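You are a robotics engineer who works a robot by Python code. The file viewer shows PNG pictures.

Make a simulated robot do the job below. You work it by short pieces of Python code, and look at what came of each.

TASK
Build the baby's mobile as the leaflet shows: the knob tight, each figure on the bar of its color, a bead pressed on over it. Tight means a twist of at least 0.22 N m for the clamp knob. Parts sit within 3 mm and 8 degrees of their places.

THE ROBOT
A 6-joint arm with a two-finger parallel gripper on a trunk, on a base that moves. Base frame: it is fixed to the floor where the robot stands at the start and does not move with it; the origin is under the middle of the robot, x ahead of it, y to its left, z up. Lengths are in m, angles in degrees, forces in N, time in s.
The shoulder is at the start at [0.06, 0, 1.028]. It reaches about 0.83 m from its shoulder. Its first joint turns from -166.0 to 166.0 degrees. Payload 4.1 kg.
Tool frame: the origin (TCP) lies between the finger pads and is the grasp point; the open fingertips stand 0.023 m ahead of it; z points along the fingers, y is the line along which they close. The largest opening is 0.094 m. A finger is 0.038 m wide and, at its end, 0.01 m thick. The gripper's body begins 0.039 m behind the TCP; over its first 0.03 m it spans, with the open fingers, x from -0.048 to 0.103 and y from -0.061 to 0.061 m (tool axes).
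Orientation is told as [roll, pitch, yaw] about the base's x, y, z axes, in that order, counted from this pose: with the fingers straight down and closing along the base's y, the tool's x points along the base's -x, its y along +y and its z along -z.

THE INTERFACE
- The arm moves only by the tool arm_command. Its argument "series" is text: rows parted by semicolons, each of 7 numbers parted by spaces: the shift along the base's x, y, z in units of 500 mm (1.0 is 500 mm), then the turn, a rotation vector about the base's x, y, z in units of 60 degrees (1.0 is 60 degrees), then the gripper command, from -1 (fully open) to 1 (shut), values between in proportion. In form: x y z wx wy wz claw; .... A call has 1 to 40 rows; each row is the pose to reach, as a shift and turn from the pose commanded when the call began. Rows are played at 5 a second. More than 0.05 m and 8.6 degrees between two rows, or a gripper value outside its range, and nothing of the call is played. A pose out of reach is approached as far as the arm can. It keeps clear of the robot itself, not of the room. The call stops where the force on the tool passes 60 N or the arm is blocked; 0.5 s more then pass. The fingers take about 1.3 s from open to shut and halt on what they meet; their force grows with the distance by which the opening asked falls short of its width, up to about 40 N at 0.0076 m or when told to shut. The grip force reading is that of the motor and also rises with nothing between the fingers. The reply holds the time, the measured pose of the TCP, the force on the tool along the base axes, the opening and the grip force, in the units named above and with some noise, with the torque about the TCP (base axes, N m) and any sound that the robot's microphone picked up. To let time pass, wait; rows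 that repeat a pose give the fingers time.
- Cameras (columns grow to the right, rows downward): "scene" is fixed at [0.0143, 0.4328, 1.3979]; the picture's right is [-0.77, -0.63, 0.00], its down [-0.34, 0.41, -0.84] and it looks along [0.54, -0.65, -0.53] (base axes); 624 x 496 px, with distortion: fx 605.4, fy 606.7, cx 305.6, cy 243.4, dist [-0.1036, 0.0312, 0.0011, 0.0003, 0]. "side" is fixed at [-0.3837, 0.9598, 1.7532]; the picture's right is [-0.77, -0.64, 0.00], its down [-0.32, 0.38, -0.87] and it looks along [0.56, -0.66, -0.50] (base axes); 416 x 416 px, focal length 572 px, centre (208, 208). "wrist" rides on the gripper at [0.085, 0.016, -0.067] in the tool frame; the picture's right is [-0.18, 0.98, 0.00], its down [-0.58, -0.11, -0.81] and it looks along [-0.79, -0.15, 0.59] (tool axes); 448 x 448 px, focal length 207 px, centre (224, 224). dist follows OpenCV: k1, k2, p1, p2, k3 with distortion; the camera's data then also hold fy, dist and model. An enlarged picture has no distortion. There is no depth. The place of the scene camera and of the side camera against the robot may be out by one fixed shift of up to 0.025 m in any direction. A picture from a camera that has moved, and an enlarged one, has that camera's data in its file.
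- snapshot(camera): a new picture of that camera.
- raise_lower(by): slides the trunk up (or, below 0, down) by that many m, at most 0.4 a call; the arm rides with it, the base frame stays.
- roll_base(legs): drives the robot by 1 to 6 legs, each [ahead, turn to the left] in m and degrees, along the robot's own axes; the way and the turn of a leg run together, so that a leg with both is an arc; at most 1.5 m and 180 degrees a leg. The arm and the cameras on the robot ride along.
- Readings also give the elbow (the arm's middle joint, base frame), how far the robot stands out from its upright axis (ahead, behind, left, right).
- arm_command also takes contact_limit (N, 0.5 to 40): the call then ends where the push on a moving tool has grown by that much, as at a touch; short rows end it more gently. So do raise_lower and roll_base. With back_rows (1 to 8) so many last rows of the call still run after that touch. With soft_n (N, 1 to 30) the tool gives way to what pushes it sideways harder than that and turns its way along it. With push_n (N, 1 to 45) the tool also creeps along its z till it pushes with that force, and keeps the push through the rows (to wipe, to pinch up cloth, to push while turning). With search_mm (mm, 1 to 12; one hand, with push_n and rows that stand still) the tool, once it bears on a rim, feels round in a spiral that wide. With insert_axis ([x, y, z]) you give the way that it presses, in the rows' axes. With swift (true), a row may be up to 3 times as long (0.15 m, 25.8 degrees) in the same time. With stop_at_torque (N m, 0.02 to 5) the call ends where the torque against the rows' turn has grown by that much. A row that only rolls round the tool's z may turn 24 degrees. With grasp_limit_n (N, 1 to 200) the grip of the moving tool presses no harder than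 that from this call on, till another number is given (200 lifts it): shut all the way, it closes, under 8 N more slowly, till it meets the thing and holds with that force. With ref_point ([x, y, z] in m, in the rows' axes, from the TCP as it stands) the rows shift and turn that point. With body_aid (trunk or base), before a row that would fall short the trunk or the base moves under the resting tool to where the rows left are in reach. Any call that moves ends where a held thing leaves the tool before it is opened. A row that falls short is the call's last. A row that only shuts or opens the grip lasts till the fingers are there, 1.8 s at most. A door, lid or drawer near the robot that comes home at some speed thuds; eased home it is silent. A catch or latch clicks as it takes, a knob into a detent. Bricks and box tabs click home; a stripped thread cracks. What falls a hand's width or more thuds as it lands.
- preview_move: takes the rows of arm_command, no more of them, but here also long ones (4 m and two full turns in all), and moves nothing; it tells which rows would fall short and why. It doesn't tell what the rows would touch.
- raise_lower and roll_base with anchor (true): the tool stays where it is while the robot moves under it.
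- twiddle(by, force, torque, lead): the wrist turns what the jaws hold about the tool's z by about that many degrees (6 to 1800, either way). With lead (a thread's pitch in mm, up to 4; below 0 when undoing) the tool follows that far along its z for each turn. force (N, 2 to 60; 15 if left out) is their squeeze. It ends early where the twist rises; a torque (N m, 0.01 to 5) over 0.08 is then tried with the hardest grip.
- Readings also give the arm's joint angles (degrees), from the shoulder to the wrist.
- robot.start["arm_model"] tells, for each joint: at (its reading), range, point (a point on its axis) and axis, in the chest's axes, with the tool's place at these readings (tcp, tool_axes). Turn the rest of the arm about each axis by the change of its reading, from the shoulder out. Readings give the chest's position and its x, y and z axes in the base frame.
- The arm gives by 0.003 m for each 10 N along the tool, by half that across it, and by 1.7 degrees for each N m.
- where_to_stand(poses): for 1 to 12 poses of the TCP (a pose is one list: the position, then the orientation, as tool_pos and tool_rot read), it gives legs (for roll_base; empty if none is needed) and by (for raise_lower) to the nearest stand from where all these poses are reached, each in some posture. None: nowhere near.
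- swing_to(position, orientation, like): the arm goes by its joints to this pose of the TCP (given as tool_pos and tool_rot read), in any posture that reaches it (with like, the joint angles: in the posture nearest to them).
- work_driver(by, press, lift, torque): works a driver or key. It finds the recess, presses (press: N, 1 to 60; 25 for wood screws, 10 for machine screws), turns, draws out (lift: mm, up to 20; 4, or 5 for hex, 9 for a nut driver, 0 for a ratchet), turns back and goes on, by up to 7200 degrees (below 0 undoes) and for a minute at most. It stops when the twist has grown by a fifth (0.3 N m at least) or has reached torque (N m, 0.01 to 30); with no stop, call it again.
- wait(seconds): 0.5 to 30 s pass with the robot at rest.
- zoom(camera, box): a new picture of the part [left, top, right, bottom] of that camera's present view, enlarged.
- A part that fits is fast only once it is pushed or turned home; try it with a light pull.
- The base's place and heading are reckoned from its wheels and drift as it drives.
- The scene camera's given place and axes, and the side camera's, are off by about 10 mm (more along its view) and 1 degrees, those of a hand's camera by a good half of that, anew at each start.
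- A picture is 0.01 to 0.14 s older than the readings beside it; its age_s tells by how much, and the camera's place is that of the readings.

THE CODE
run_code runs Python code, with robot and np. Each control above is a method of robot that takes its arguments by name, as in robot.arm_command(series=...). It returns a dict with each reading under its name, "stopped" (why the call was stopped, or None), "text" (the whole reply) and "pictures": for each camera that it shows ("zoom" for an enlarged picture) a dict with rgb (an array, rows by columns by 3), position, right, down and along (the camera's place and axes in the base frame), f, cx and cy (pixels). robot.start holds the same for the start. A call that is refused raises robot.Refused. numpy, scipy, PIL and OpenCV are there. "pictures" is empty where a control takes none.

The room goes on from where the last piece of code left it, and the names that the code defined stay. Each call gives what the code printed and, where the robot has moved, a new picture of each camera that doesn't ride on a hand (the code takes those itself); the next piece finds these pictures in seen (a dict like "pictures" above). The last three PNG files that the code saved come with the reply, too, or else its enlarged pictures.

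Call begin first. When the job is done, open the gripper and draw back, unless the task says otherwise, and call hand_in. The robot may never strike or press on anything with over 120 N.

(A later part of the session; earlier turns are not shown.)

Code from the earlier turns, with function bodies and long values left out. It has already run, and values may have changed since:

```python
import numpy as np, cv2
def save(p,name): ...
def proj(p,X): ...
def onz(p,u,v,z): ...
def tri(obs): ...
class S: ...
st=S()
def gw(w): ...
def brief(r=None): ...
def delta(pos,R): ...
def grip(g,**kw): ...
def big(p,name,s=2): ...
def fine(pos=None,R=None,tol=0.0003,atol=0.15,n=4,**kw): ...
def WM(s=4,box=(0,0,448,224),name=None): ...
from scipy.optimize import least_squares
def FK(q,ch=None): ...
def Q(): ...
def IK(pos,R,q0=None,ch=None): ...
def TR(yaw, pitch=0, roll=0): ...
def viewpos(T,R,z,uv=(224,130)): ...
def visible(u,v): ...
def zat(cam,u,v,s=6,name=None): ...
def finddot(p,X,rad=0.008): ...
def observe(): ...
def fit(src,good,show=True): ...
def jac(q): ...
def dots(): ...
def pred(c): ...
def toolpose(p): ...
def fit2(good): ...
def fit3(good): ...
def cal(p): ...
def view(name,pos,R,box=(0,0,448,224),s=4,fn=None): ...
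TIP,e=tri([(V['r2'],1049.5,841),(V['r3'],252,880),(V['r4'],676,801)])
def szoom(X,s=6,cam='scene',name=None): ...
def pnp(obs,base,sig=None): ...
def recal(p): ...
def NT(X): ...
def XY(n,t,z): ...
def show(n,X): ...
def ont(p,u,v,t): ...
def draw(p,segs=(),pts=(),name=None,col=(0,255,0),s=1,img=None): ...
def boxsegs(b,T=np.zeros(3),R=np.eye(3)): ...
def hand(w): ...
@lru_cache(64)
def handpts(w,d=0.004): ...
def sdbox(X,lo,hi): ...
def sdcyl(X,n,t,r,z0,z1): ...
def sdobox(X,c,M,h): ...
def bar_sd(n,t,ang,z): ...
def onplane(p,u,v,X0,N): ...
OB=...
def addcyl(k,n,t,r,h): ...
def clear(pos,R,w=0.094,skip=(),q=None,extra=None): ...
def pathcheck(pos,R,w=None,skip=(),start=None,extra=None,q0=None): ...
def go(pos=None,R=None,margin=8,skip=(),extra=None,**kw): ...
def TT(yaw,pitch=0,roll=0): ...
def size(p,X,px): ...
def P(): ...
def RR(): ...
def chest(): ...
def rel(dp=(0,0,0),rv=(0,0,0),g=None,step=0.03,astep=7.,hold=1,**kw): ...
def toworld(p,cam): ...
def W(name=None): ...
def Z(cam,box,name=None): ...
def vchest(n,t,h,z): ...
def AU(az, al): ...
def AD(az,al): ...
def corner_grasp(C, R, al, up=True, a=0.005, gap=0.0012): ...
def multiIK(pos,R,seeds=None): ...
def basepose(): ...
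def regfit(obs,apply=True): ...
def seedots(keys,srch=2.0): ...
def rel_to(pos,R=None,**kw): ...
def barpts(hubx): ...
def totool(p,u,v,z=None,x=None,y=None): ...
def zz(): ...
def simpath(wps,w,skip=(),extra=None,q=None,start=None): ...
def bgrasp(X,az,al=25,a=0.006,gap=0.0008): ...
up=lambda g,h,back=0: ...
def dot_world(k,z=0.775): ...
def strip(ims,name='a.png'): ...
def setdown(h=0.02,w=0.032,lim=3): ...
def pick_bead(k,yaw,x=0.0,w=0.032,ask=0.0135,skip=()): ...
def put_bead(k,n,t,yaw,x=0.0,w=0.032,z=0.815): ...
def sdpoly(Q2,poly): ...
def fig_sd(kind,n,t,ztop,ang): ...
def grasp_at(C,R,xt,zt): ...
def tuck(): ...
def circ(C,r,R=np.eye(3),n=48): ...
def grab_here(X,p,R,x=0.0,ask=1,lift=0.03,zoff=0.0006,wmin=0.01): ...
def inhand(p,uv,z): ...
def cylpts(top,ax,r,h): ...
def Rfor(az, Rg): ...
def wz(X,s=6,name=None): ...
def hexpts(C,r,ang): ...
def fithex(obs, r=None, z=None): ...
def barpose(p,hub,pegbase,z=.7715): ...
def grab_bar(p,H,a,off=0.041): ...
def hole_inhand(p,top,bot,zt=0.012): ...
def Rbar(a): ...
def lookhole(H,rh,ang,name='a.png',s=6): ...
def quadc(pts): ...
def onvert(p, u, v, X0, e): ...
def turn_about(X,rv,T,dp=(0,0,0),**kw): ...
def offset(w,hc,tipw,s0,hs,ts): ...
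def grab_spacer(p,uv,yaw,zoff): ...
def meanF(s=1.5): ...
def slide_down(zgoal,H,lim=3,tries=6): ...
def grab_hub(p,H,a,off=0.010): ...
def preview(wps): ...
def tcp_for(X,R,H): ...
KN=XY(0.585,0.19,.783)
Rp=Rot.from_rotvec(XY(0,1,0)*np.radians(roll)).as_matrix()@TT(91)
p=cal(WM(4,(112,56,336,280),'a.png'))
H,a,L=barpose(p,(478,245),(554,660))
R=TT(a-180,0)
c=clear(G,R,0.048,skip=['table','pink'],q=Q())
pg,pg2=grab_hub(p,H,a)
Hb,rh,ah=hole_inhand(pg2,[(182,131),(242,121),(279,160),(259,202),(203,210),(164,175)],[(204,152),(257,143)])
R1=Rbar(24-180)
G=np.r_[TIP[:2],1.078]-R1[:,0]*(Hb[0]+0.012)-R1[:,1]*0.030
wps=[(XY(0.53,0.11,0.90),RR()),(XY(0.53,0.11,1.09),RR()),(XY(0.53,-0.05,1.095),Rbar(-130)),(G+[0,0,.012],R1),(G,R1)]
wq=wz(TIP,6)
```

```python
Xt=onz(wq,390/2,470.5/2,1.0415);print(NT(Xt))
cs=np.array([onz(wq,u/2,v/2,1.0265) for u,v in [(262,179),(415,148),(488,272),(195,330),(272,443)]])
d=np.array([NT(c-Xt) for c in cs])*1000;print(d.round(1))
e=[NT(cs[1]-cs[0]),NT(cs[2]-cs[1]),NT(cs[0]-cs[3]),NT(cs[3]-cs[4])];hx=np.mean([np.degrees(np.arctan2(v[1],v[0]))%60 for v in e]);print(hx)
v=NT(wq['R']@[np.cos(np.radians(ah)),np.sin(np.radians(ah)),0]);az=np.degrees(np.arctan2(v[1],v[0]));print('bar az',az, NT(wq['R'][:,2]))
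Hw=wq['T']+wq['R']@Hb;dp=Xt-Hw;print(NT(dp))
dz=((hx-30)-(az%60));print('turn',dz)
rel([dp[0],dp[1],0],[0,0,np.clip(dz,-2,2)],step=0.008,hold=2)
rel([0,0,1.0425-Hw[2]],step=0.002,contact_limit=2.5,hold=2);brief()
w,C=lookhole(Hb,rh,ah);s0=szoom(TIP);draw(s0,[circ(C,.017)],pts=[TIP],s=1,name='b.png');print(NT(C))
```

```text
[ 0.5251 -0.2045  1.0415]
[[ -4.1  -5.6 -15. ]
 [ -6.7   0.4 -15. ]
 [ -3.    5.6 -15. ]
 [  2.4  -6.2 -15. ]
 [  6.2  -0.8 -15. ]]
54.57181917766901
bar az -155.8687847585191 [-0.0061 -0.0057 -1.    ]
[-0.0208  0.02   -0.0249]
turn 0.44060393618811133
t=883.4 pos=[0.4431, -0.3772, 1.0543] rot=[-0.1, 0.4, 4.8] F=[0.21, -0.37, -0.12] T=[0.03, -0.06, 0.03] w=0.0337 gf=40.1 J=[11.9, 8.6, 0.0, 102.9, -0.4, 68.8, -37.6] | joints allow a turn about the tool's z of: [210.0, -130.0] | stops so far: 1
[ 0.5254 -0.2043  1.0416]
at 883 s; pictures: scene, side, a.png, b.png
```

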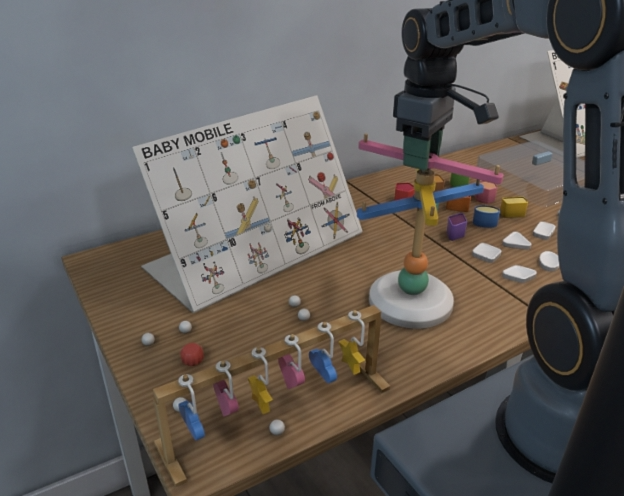

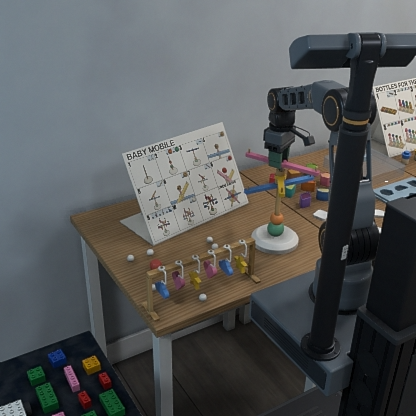

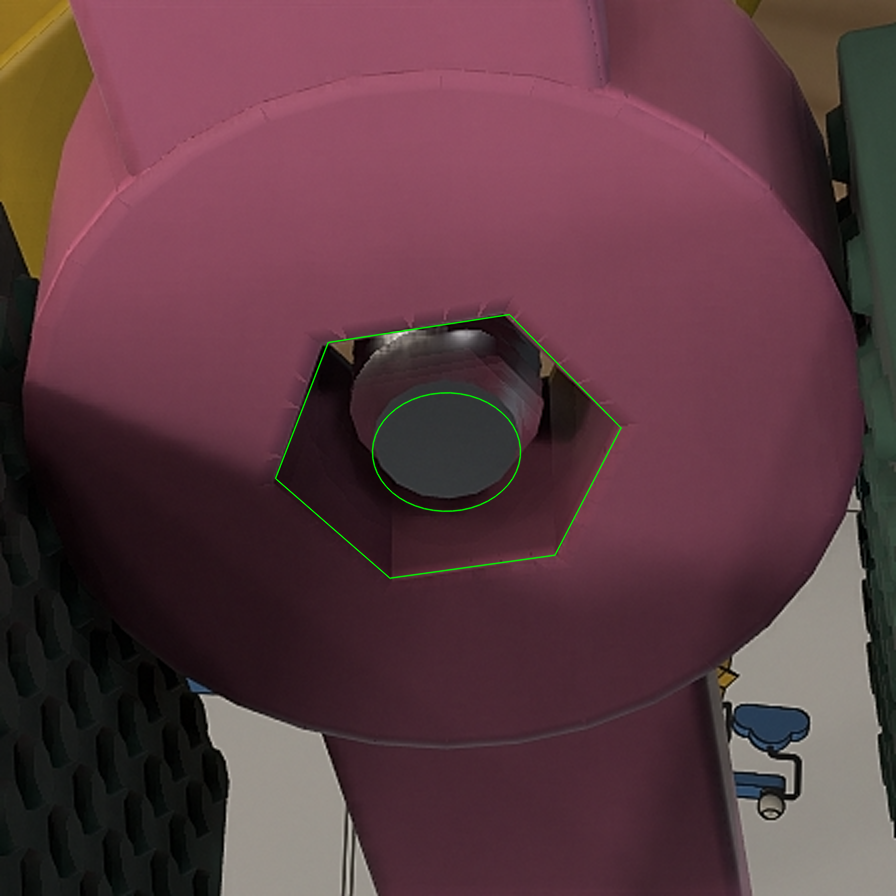

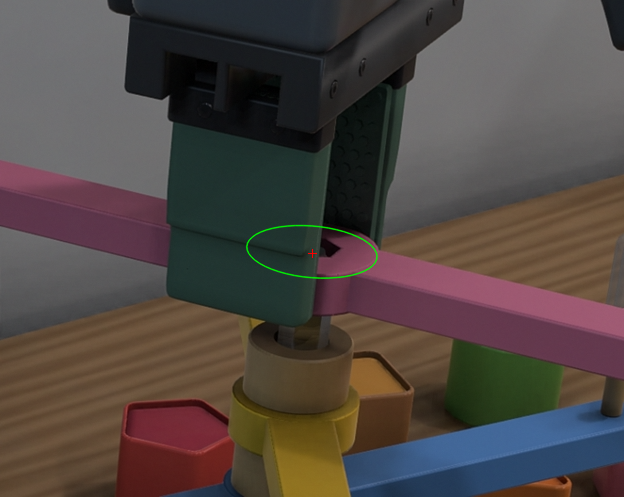

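```python
print(slide_down(1.0305,Hb));brief();print(meanF(1))
w,C=lookhole(Hb,rh,ah);s0=szoom(TIP-[0,0,.02]);save(s0,'b.png');print(NT(C))
```

```text
stopped at 1.0474999999999997 [ 0.8731  0.2639 -0.53  ]
True
t=888.0 pos=[0.4434, -0.3757, 1.0432] rot=[-0.1, 0.4, 4.8] F=[-0.1, 0.4, -1.0] T=[0.01, 0.0, 0.01] w=0.0337 gf=40.3 J=[11.9, 9.1, 0.0, 104.1, -0.4, 67.2, -37.6] | joints allow a turn about the tool's z of: [210.0, -130.0] | stops so far: 1
[-0.1248 -0.1935 -0.74  ]
[ 0.5254 -0.2031  1.0315]
at 889 s; pictures: scene, side, a.png, b.png
```

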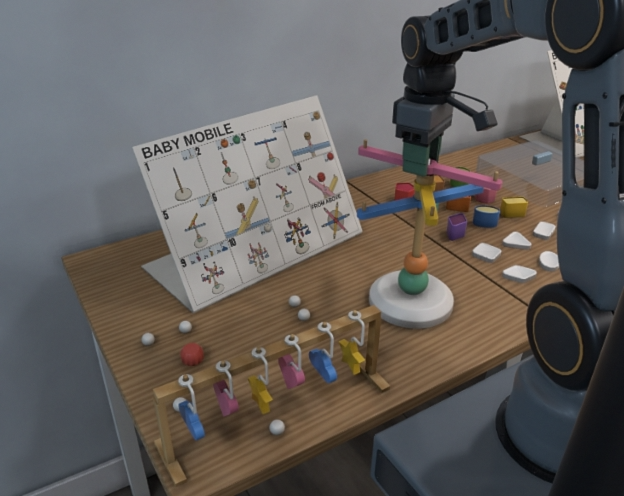

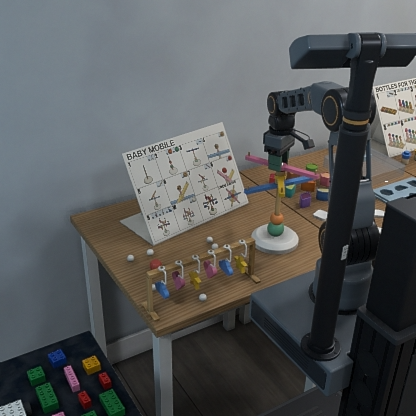

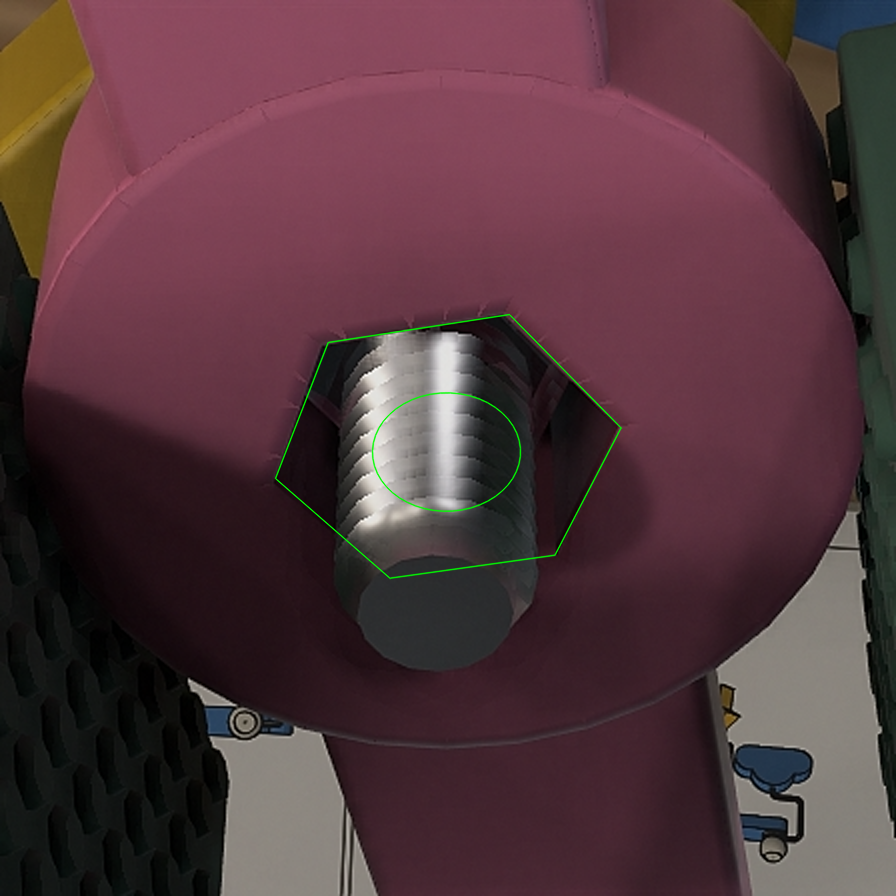

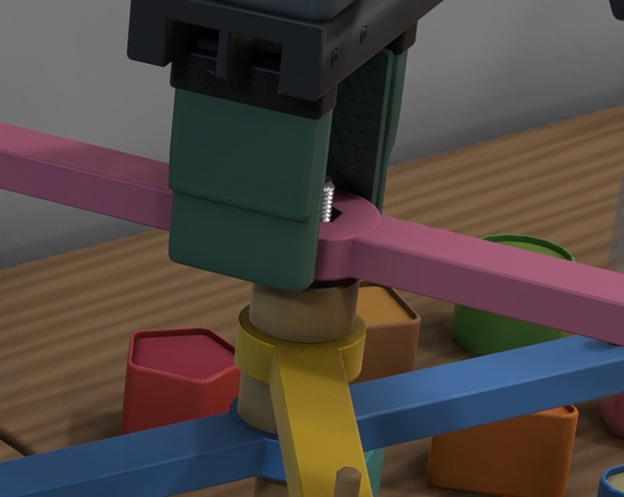

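```python
r=rel([0,0,-0.006],step=0.001,contact_limit=4);w=cal(W());print(bool(r['stopped']),NT(w['T']+w['R']@Hb),meanF(1))
rel([0,0,0.0003]);grip(gw(0.046));st.held=None
rel([0,0,0.045],step=0.008,hold=2)
OB['pink']=bar_sd(0.5236,-0.2028,24,1.0175)
s0=szoom(TIP-[0,0,.03]);draw(s0,s=2,name='a.png');save(szoom(TIP-[0,0,.05],3),'b.png');wq=wz(TIP,5);draw(wq,pts=[TIP],s=2,name='c.png')
```

```text
False [ 0.5252 -0.2029  1.0272] [ 0.0535 -0.1286  2.35  ]
at 895 s; pictures: scene, side, a.png, b.png, c.png
```

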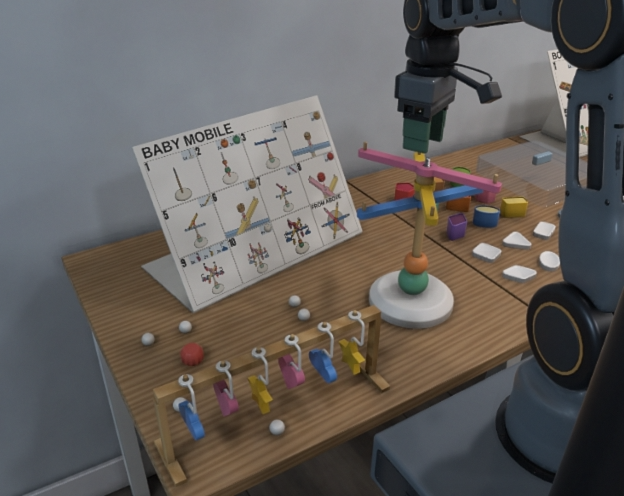

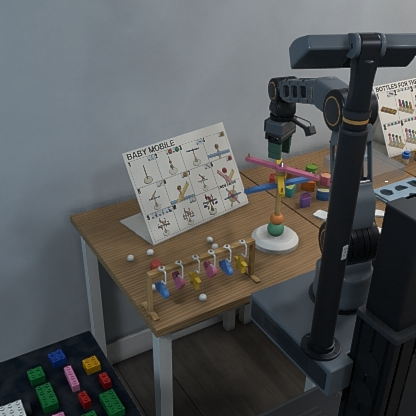

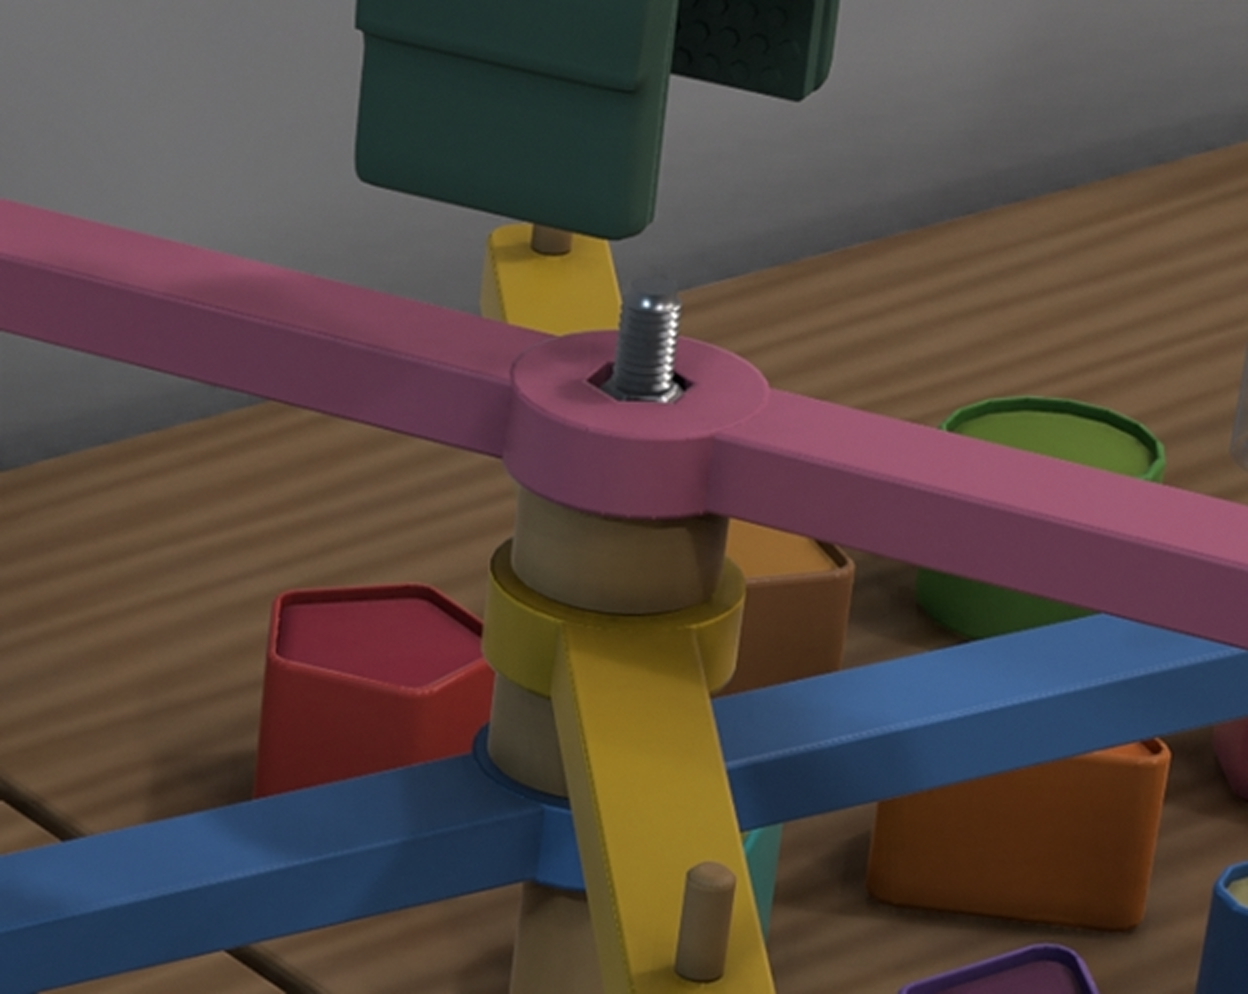

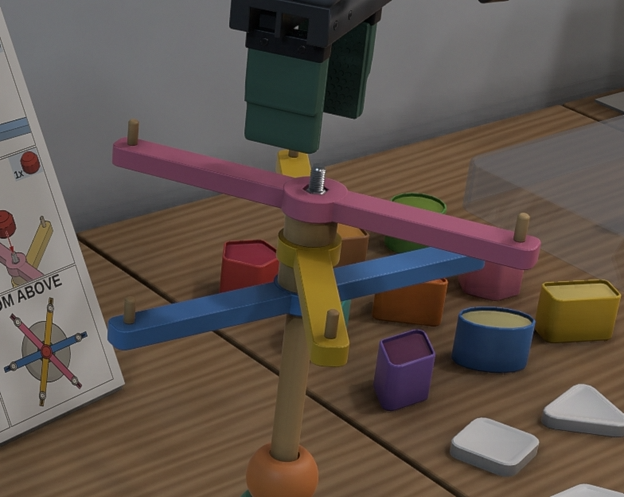

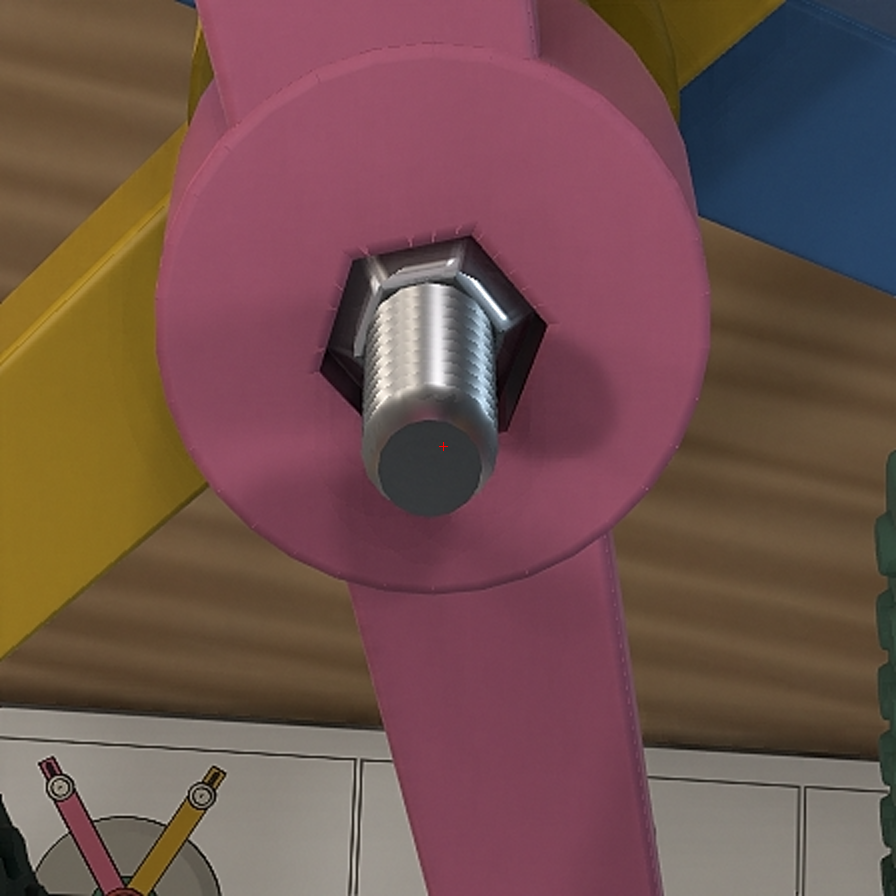

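```python
go(XY(0.53,-0.19,1.11),RR(),step=0.015,g=gw(0.05));go(XY(0.575,0.12,1.08),TT(60),step=0.025)
go(XY(0.585,0.19,0.825),TT(90),step=0.02,hold=3)
k1=wz(KN,6)
go(XY(0.585,0.19,0.825),TT(0),step=0.02,hold=3)
k2=wz(KN,6);strip([k1,k2])
```

```text
at 906 s; pictures: scene, side, a.png
```

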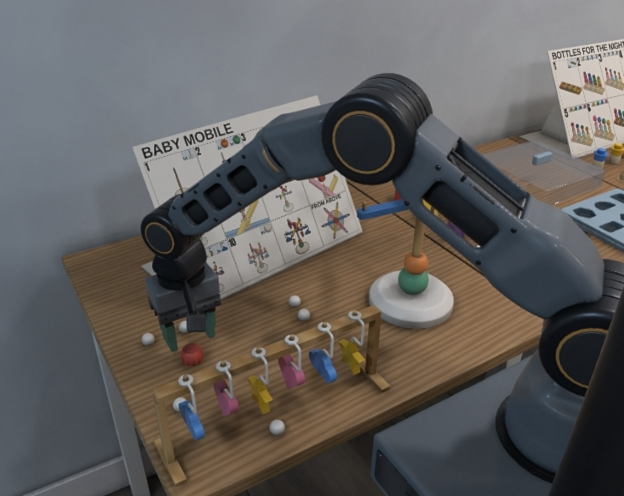

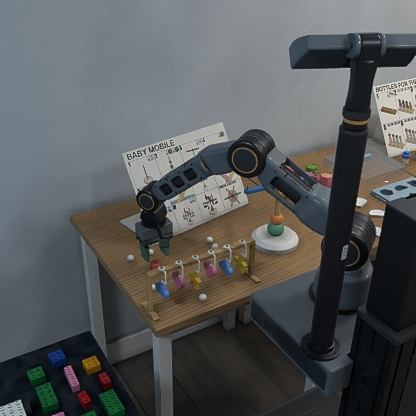

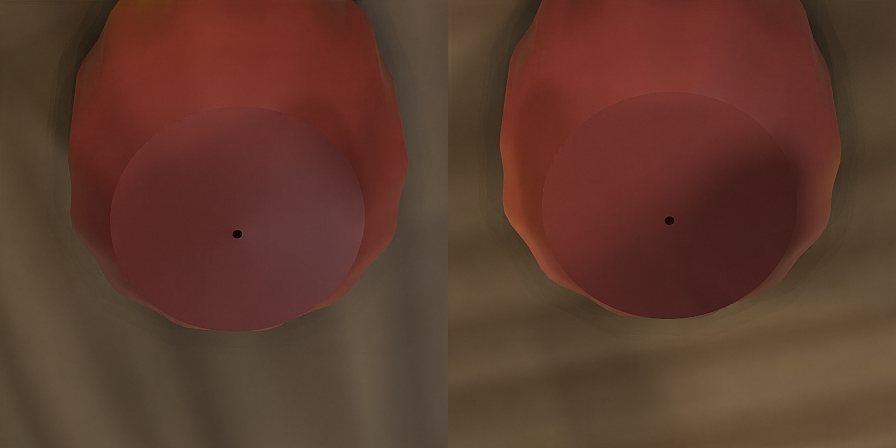

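```python
Xk=show('dot',tri([(k1,237.5,234),(k2,669.5-448,221)]))
print(NT(k2['R'][:,2]))
Rv=TT(0);_,rv=delta(None,Rv)
dp=Xk-k2['T'];rel([dp[0],dp[1],0.795-k2['T'][2]],rv,step=0.006,hold=1)
r=rel([0,0,-0.016],step=0.002,contact_limit=2.5);print(bool(r['stopped']),NT(P()),meanF(0.8))
k3=cal(WM(4,(170,76,282,300)));draw(k3,[circ(np.r_[k3['T'][:2],k3['T'][2]-.023+h],r_) for h,r_ in((0,.0173),(.021,.013))],pts=[np.r_[k3['T'][:2],Xk[2]]],s=1,name='a.png')
```

```text
dot [0.5835 0.1901 0.7851] [[1.1, -1.5], [1.2, 1.4]]
[ 0.001  -0.0035 -1.    ]
True [0.5828 0.191  0.7836] [-0.1264 -0.1335  0.12  ]
at 910 s; pictures: scene, side, a.png
```

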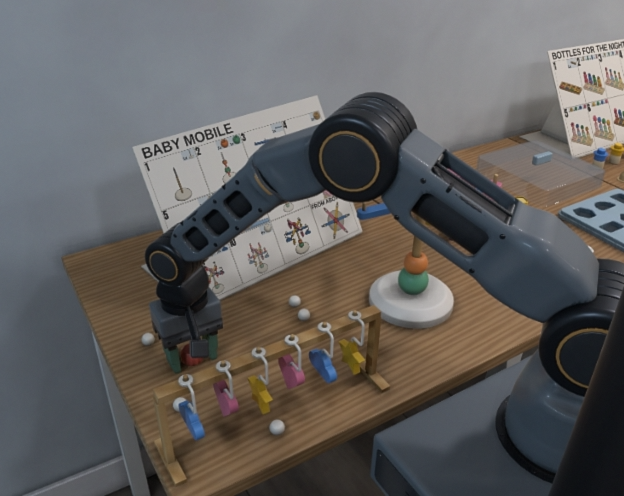

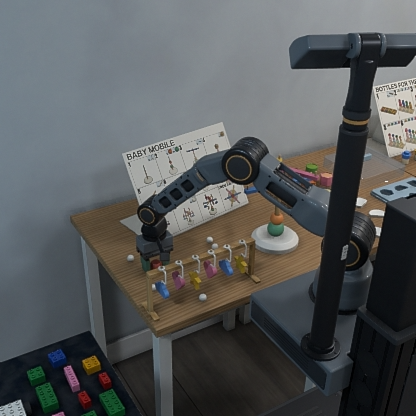

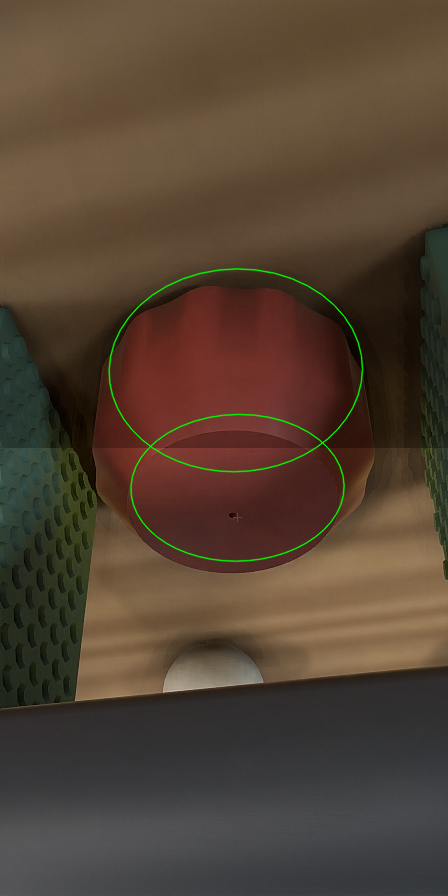

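```python
def darkdot(p,uv=None,rad=60):
    g=p['rgb'][...,0].astype(np.float32);lb=cv2.GaussianBlur(g,(0,0),9);d=(lb-cv2.GaussianBlur(g,(0,0),2))/(lb+1)
    yy,xx=np.mgrid[:g.shape[0],:g.shape[1]];c=uv if uv is not None else (224,224)
    m=d*(np.hypot(xx-c[0],yy-c[1])<rad);y,x=np.unravel_index(m.argmax(),m.shape);k=7
    w=np.clip(d[y-k:y+k+1,x-k:x+k+1]-0.3*m[y,x],0,None)
    return np.array([x+.5+(w.sum(0)*np.arange(-k,k+1)).sum()/w.sum(),y+.5+(w.sum(1)*np.arange(-k,k+1)).sum()/w.sum()])
rel([0,0,0.003],hold=2)
BOXK=[191,160,266,235];obsk=[];ims=[]
def kshot():
    p=cal(Z('wrist',BOXK));uv=darkdot(p);X=totool(p,*uv,z=0.0016);print(uv.round(1),(X*1000).round(2),Q());ims.append(p);return X
print([x for x in pathcheck(P(),TT(90),skip=['table','knob'])],[x for x in pathcheck(P(),TT(-90),skip=['table','knob'])])
a0=kshot()
rel([0,0,0],[0,0,90],astep=8,hold=3);a1=kshot()
rel([0,0,0],[0,0,-180],astep=8,hold=3);a2=kshot()
rel([0,0,0],[0,0,90],astep=8,hold=3);a3=kshot()
strip(ims)
```

```text
[[(24.8, 'b6', 'fin-1', 0.53), (27.9, 'fig4', 'cam', 0.13), (30.2, 'fig3', 'cam', 0.2)], 0.0, array([-34.1906,  53.7656,  80.2568,   0.0132,  45.9711, -56.1587])] [[(24.8, 'b6', 'fin1', 0.87), (30.1, 'fig4', 'cam', 0.07), (30.7, 'fig5', 'cam', 0.07)], 0.0, array([-34.1925,  53.7674,  80.253 ,   0.0132,  45.973 , 123.8432])]
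[220.  242.4] [ 0.06 -0.72  1.6 ] [-34.4  54.   80.1  -0.2  46.   34.1]
[226.6 225.4] [1.92 0.16 1.6 ] [-34.5  54.   79.8  -0.3  46.4 -55.7]
[231.7 246. ] [-0.56  0.14  1.6 ] [-34.3  53.9  80.3   0.2  45.9 123.9]
[226.2 238.9] [ 0.37 -0.15  1.6 ] [-34.2  54.   80.1   0.4  46.1  33.4]
at 922 s; pictures: scene, side, a.png
```

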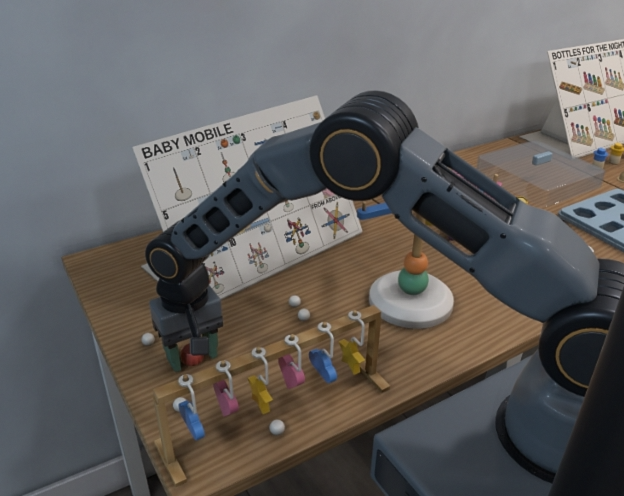

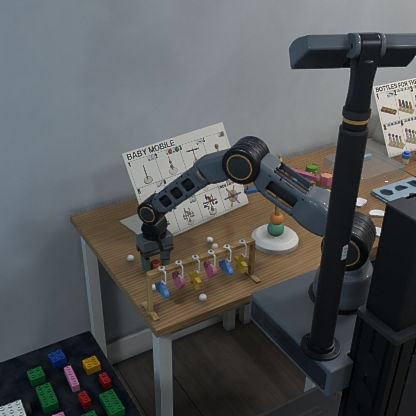

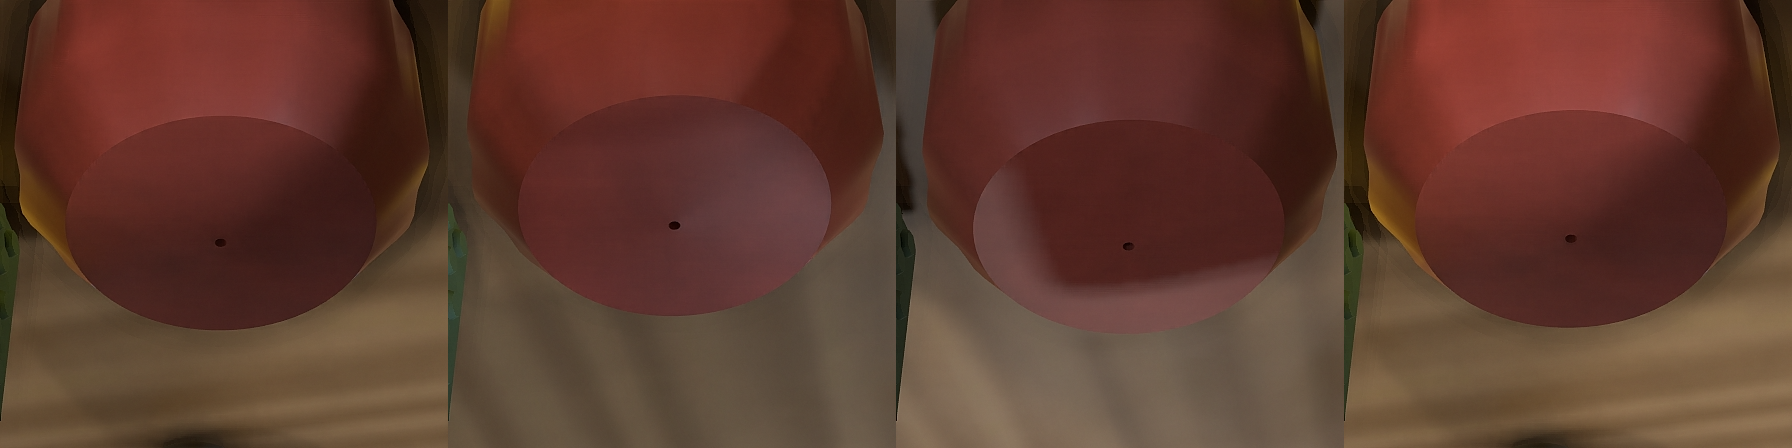

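```python
r=grip(1);print(r['width'],r['grip_force'],NT(P()));ims=[]
ag=kshot();Rk=RR().copy();print(NT(Rk[:,2]))
rel([0,0,0.03],step=0.008,hold=1);ag2=kshot()
del OB['knob'];st.held=cylpts(np.array([0,0,.002]),np.array([0,0,-1.]),.0175,.0245)
R1=TT(136)
Gk=np.r_[TIP[:2],1.0785]-R1[:,0]*0.030
wps=[(XY(0.585,0.19,1.0),TT(45)),(XY(0.56,0.02,1.11),TT(100)),(Gk+[0,0,.025],R1),(Gk,R1)]
simpath(wps,0.034)
for wp in wps: go(*wp,step=0.02,astep=6,margin=6)
rel(hold=2);brief();ag3=kshot()
wq=wz(TIP,6);draw(wq,pts=[TIP],s=2,name='b.png');s0=szoom(TIP+[0,0,.01]);draw(s0,s=2,name='c.png')
```

```text
0.0339 40.1 [0.5847 0.1894 0.7848]
[226.8 240.7] [ 0.14 -0.14  1.6 ] [-34.2  54.   80.    0.4  46.1  33.4]
[-0.0052  0.0017 -1.    ]
[226.5 240.7] [ 0.15 -0.17  1.6 ] [-34.2  50.2  80.9   0.4  49.   33.5]
[0.585 0.19  1.   ] [-34.  36.  73.   0.  72. -11.] 0.0 [(30.0, 'fig4', 'cam'), (30.2, 'fig3', 'cam'), (36.6, 'fig5', 'cam')]
[0.56 0.02 1.11] [-17.  13.  87.   0.  80. -83.] 0.0 [(135.3, 'blue', 'tip1'), (136.7, 'fig4', 'tip1'), (137.3, 'fig3', 'tip1')]
[ 0.502  -0.1819  1.1035] [  10.    1.  104.    0.   76. -147.] 0.0 [(39.4, 'rod', 'tip1'), (53.0, 'pink', 'tip1'), (64.4, 'sp2', 'tip-1')]
[ 0.502  -0.1819  1.0785] [  10.    1.  107.    0.   71. -147.] 0.0 [(17.5, 'rod', 'tip-1'), (28.0, 'pink', 'tip1'), (39.6, 'sp2', 'tip-1')]
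t=934.6 pos=[0.4224, -0.348, 1.0785] rot=[0.0, 0.2, 115.1] F=[-0.3, -0.37, -0.02] T=[0.0, 0.02, -0.01] w=0.0339 gf=40.0 J=[10.3, 1.2, 0.0, 107.4, -0.1, 71.1, -146.6] | joints allow a turn about the tool's z of: [310.0, -20.0] | stops so far: 1
[227.3 240.7] [ 0.14 -0.1   1.6 ] [  10.3    1.2  107.4   -0.1   71.1 -146.6]
at 935 s; pictures: scene, side, b.png, c.png
```

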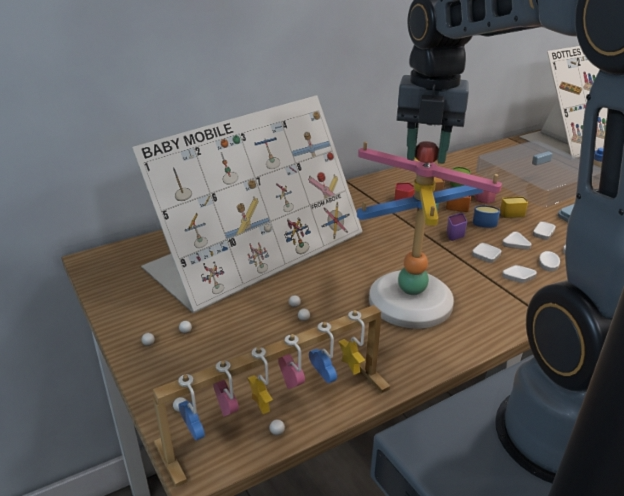

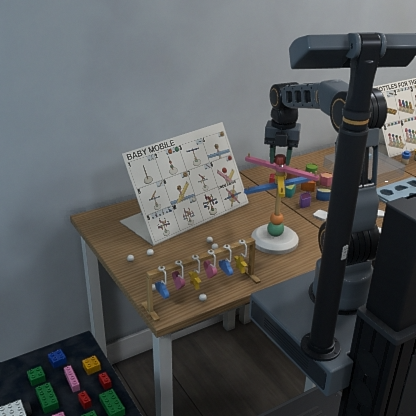

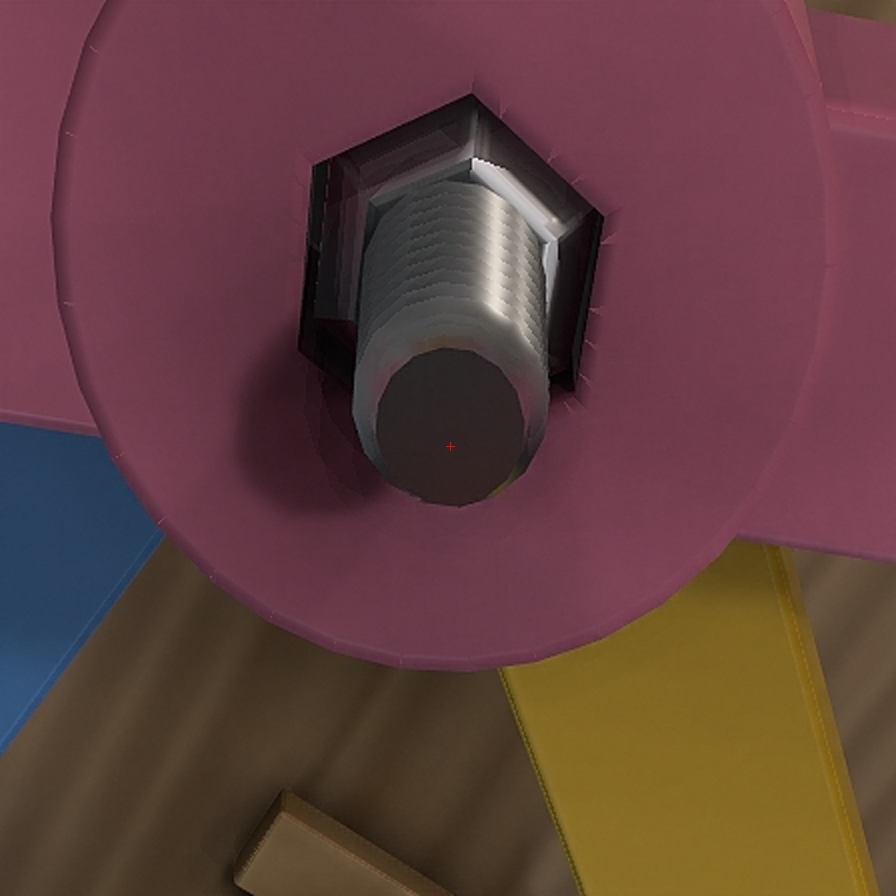

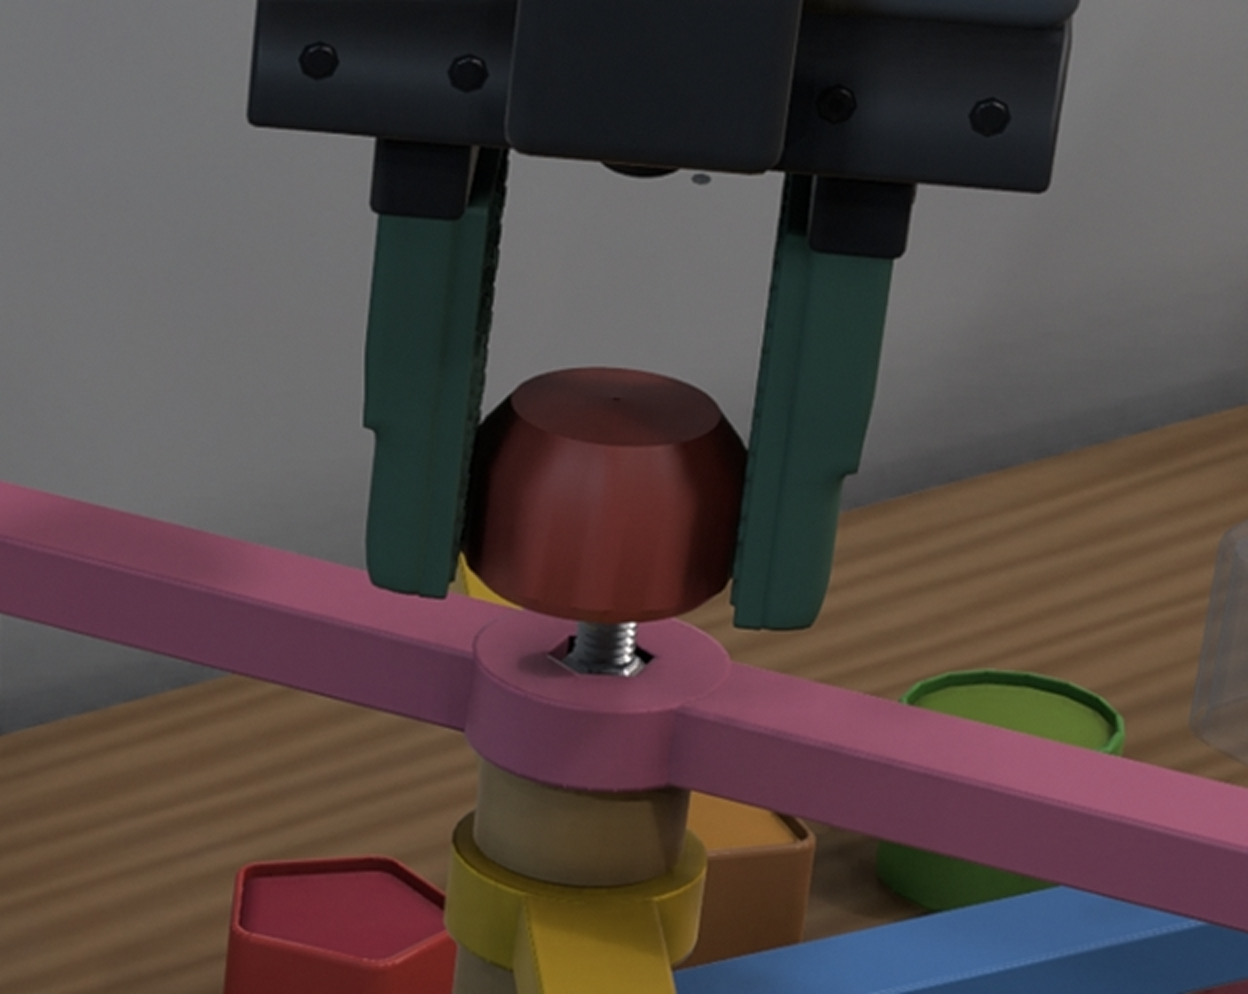

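```python
Xt=onz(wq,450.5/2,426.5/2,1.0420);print(NT(Xt))
rim=np.array([onz(wq,u/2,v/2,1.0283) for u,v in [(53,210),(119,457),(276,615),(470,670),(715,558),(832,265),(93,47)]])
s_=least_squares(lambda x:np.hypot(*(rim[:,:2]-x[:2]).T)-x[2],[Xt[0],Xt[1],.017]);hubc=s_.x;print('hub minus tip',(hubc[:2]-Xt[:2])*1000,hubc[2],s_.fun*1000)
Kb=np.array([-0.0002,0,0.0262])
C=wq['T']+wq['R']@Kb;dp=Xt-C;print(NT(dp))
rel([dp[0],dp[1],0],step=0.006,hold=1);rel([0,0,dp[2]+0.002],step=0.002,contact_limit=2.5,hold=2);brief()
def khub():
    w=cal(W());C=w['T']+w['R']@Kb;Hc=np.r_[C[:2]+hubc[:2]-Xt[:2],1.0283];w=wz(Hc+w['R'][:,0]*.012,5)
    draw(w,[circ(Hc,hubc[2])],s=2,name='a.png')
    s0=szoom(TIP+[0,0,.01]);T0=onz(s0,*proj(s0,TIP)[0]+[1,-2.5],1.042);draw(s0,[np.array([T0-[0,0,.04],T0+[0,0,.04]])],pts=[np.r_[T0[:2],C[2]+.0255]],s=2,name='b.png');print(NT(C));return w,Hc,s0
w,Hc,s0=khub()
```

```text
[ 0.524  -0.2033  1.042 ]
hub minus tip [0.1988 0.2552] 0.01658488442338174 [ 0.2116 -0.0894 -0.2373  0.1276  0.184  -0.1636 -0.0329]
[ 0.0205 -0.0224 -0.0102]
t=938.0 pos=[0.4345, -0.3763, 1.0701] rot=[0.0, 0.2, 115.1] F=[-0.26, 0.18, 0.03] T=[-0.03, 0.01, -0.02] w=0.0339 gf=40.2 J=[12.8, 6.1, 0.0, 103.0, -0.1, 70.6, -149.1] | joints allow a turn about the tool's z of: [320.0, -20.0] | stops so far: 1
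[ 0.5251 -0.2026  1.0441]
at 938 s; pictures: scene, side, a.png, b.png
```

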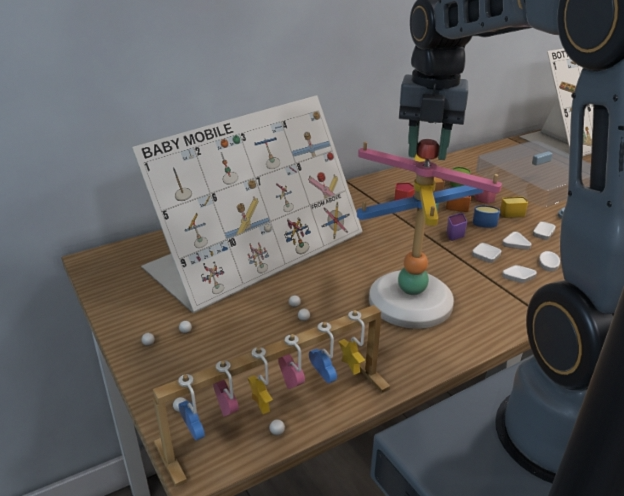

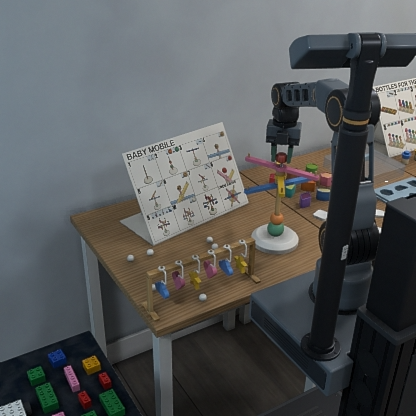

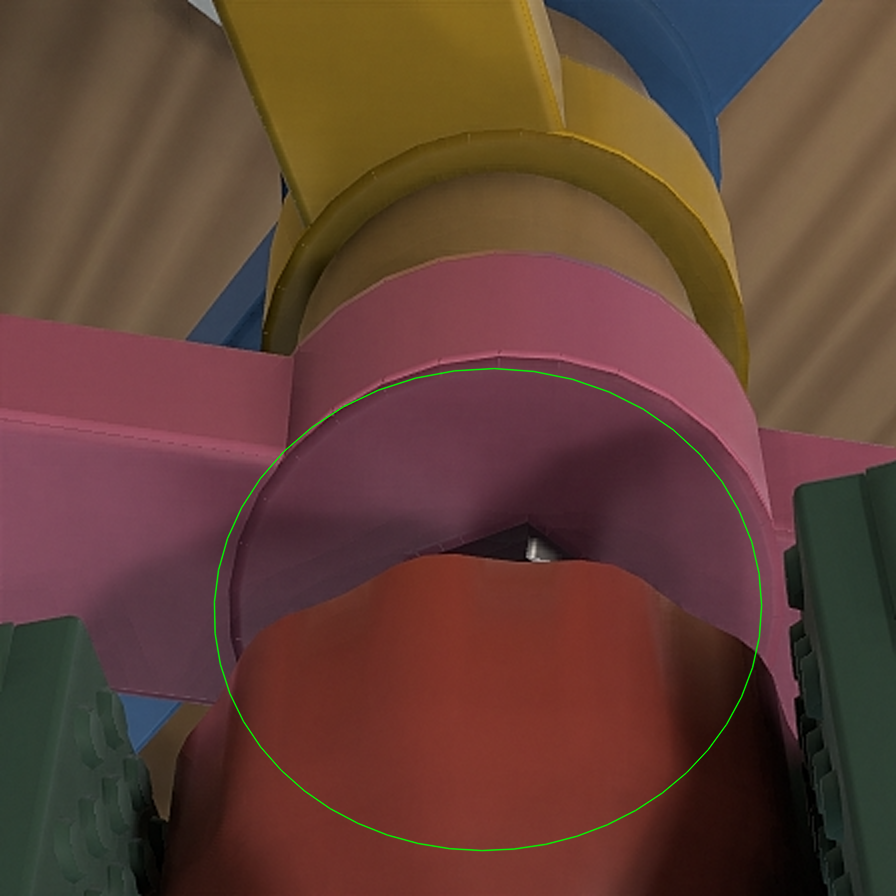

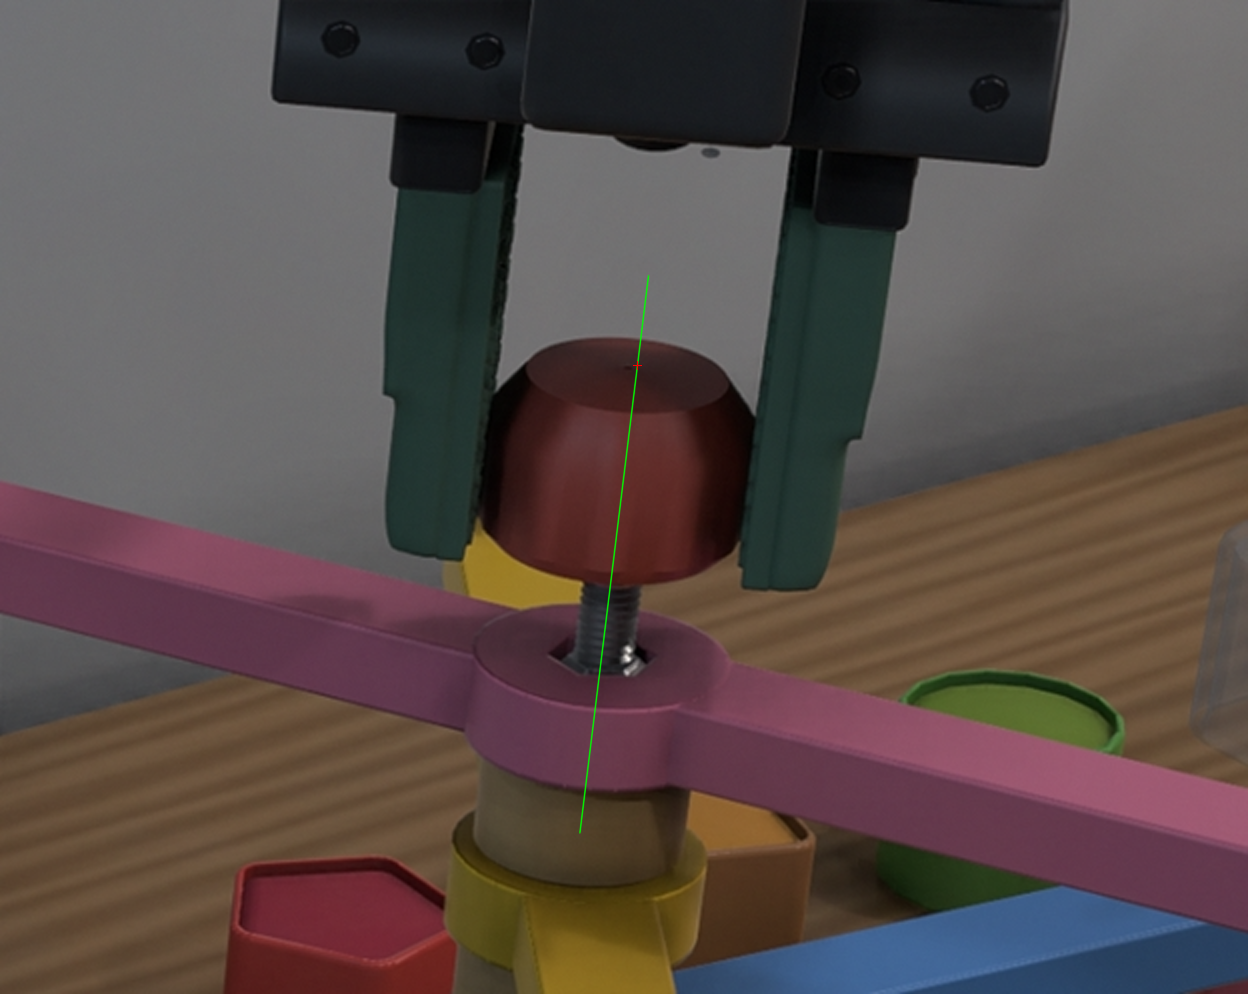

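```python
def hubfit(w,pts,z=1.0283):
    rim=np.array([onz(w,u/2,v/2,z) for u,v in pts])
    s_=least_squares(lambda x:np.hypot(*(rim[:,:2]-x[:2]).T)-hubc[2],Hc[:2]);print((s_.fun*1000).round(2));return s_.x
hc_=hubfit(w,[(232,600),(246,515),(282,458),(385,382),(498,357),(618,375),(705,430),(760,505),(780,575)])
d=hc_-Hc[:2];print(NT(np.r_[d,0])*1000)
rel([d[0],d[1],0],hold=2);w,Hc,s0=khub()
```

```text
[-0.15  0.12  0.07  0.   -0.06  0.01 -0.06 -0.02  0.07]
[-0.4048 -1.1492  0.    ]
[ 0.5253 -0.2033  1.0432]
at 939 s; pictures: scene, side, a.png, b.png
```

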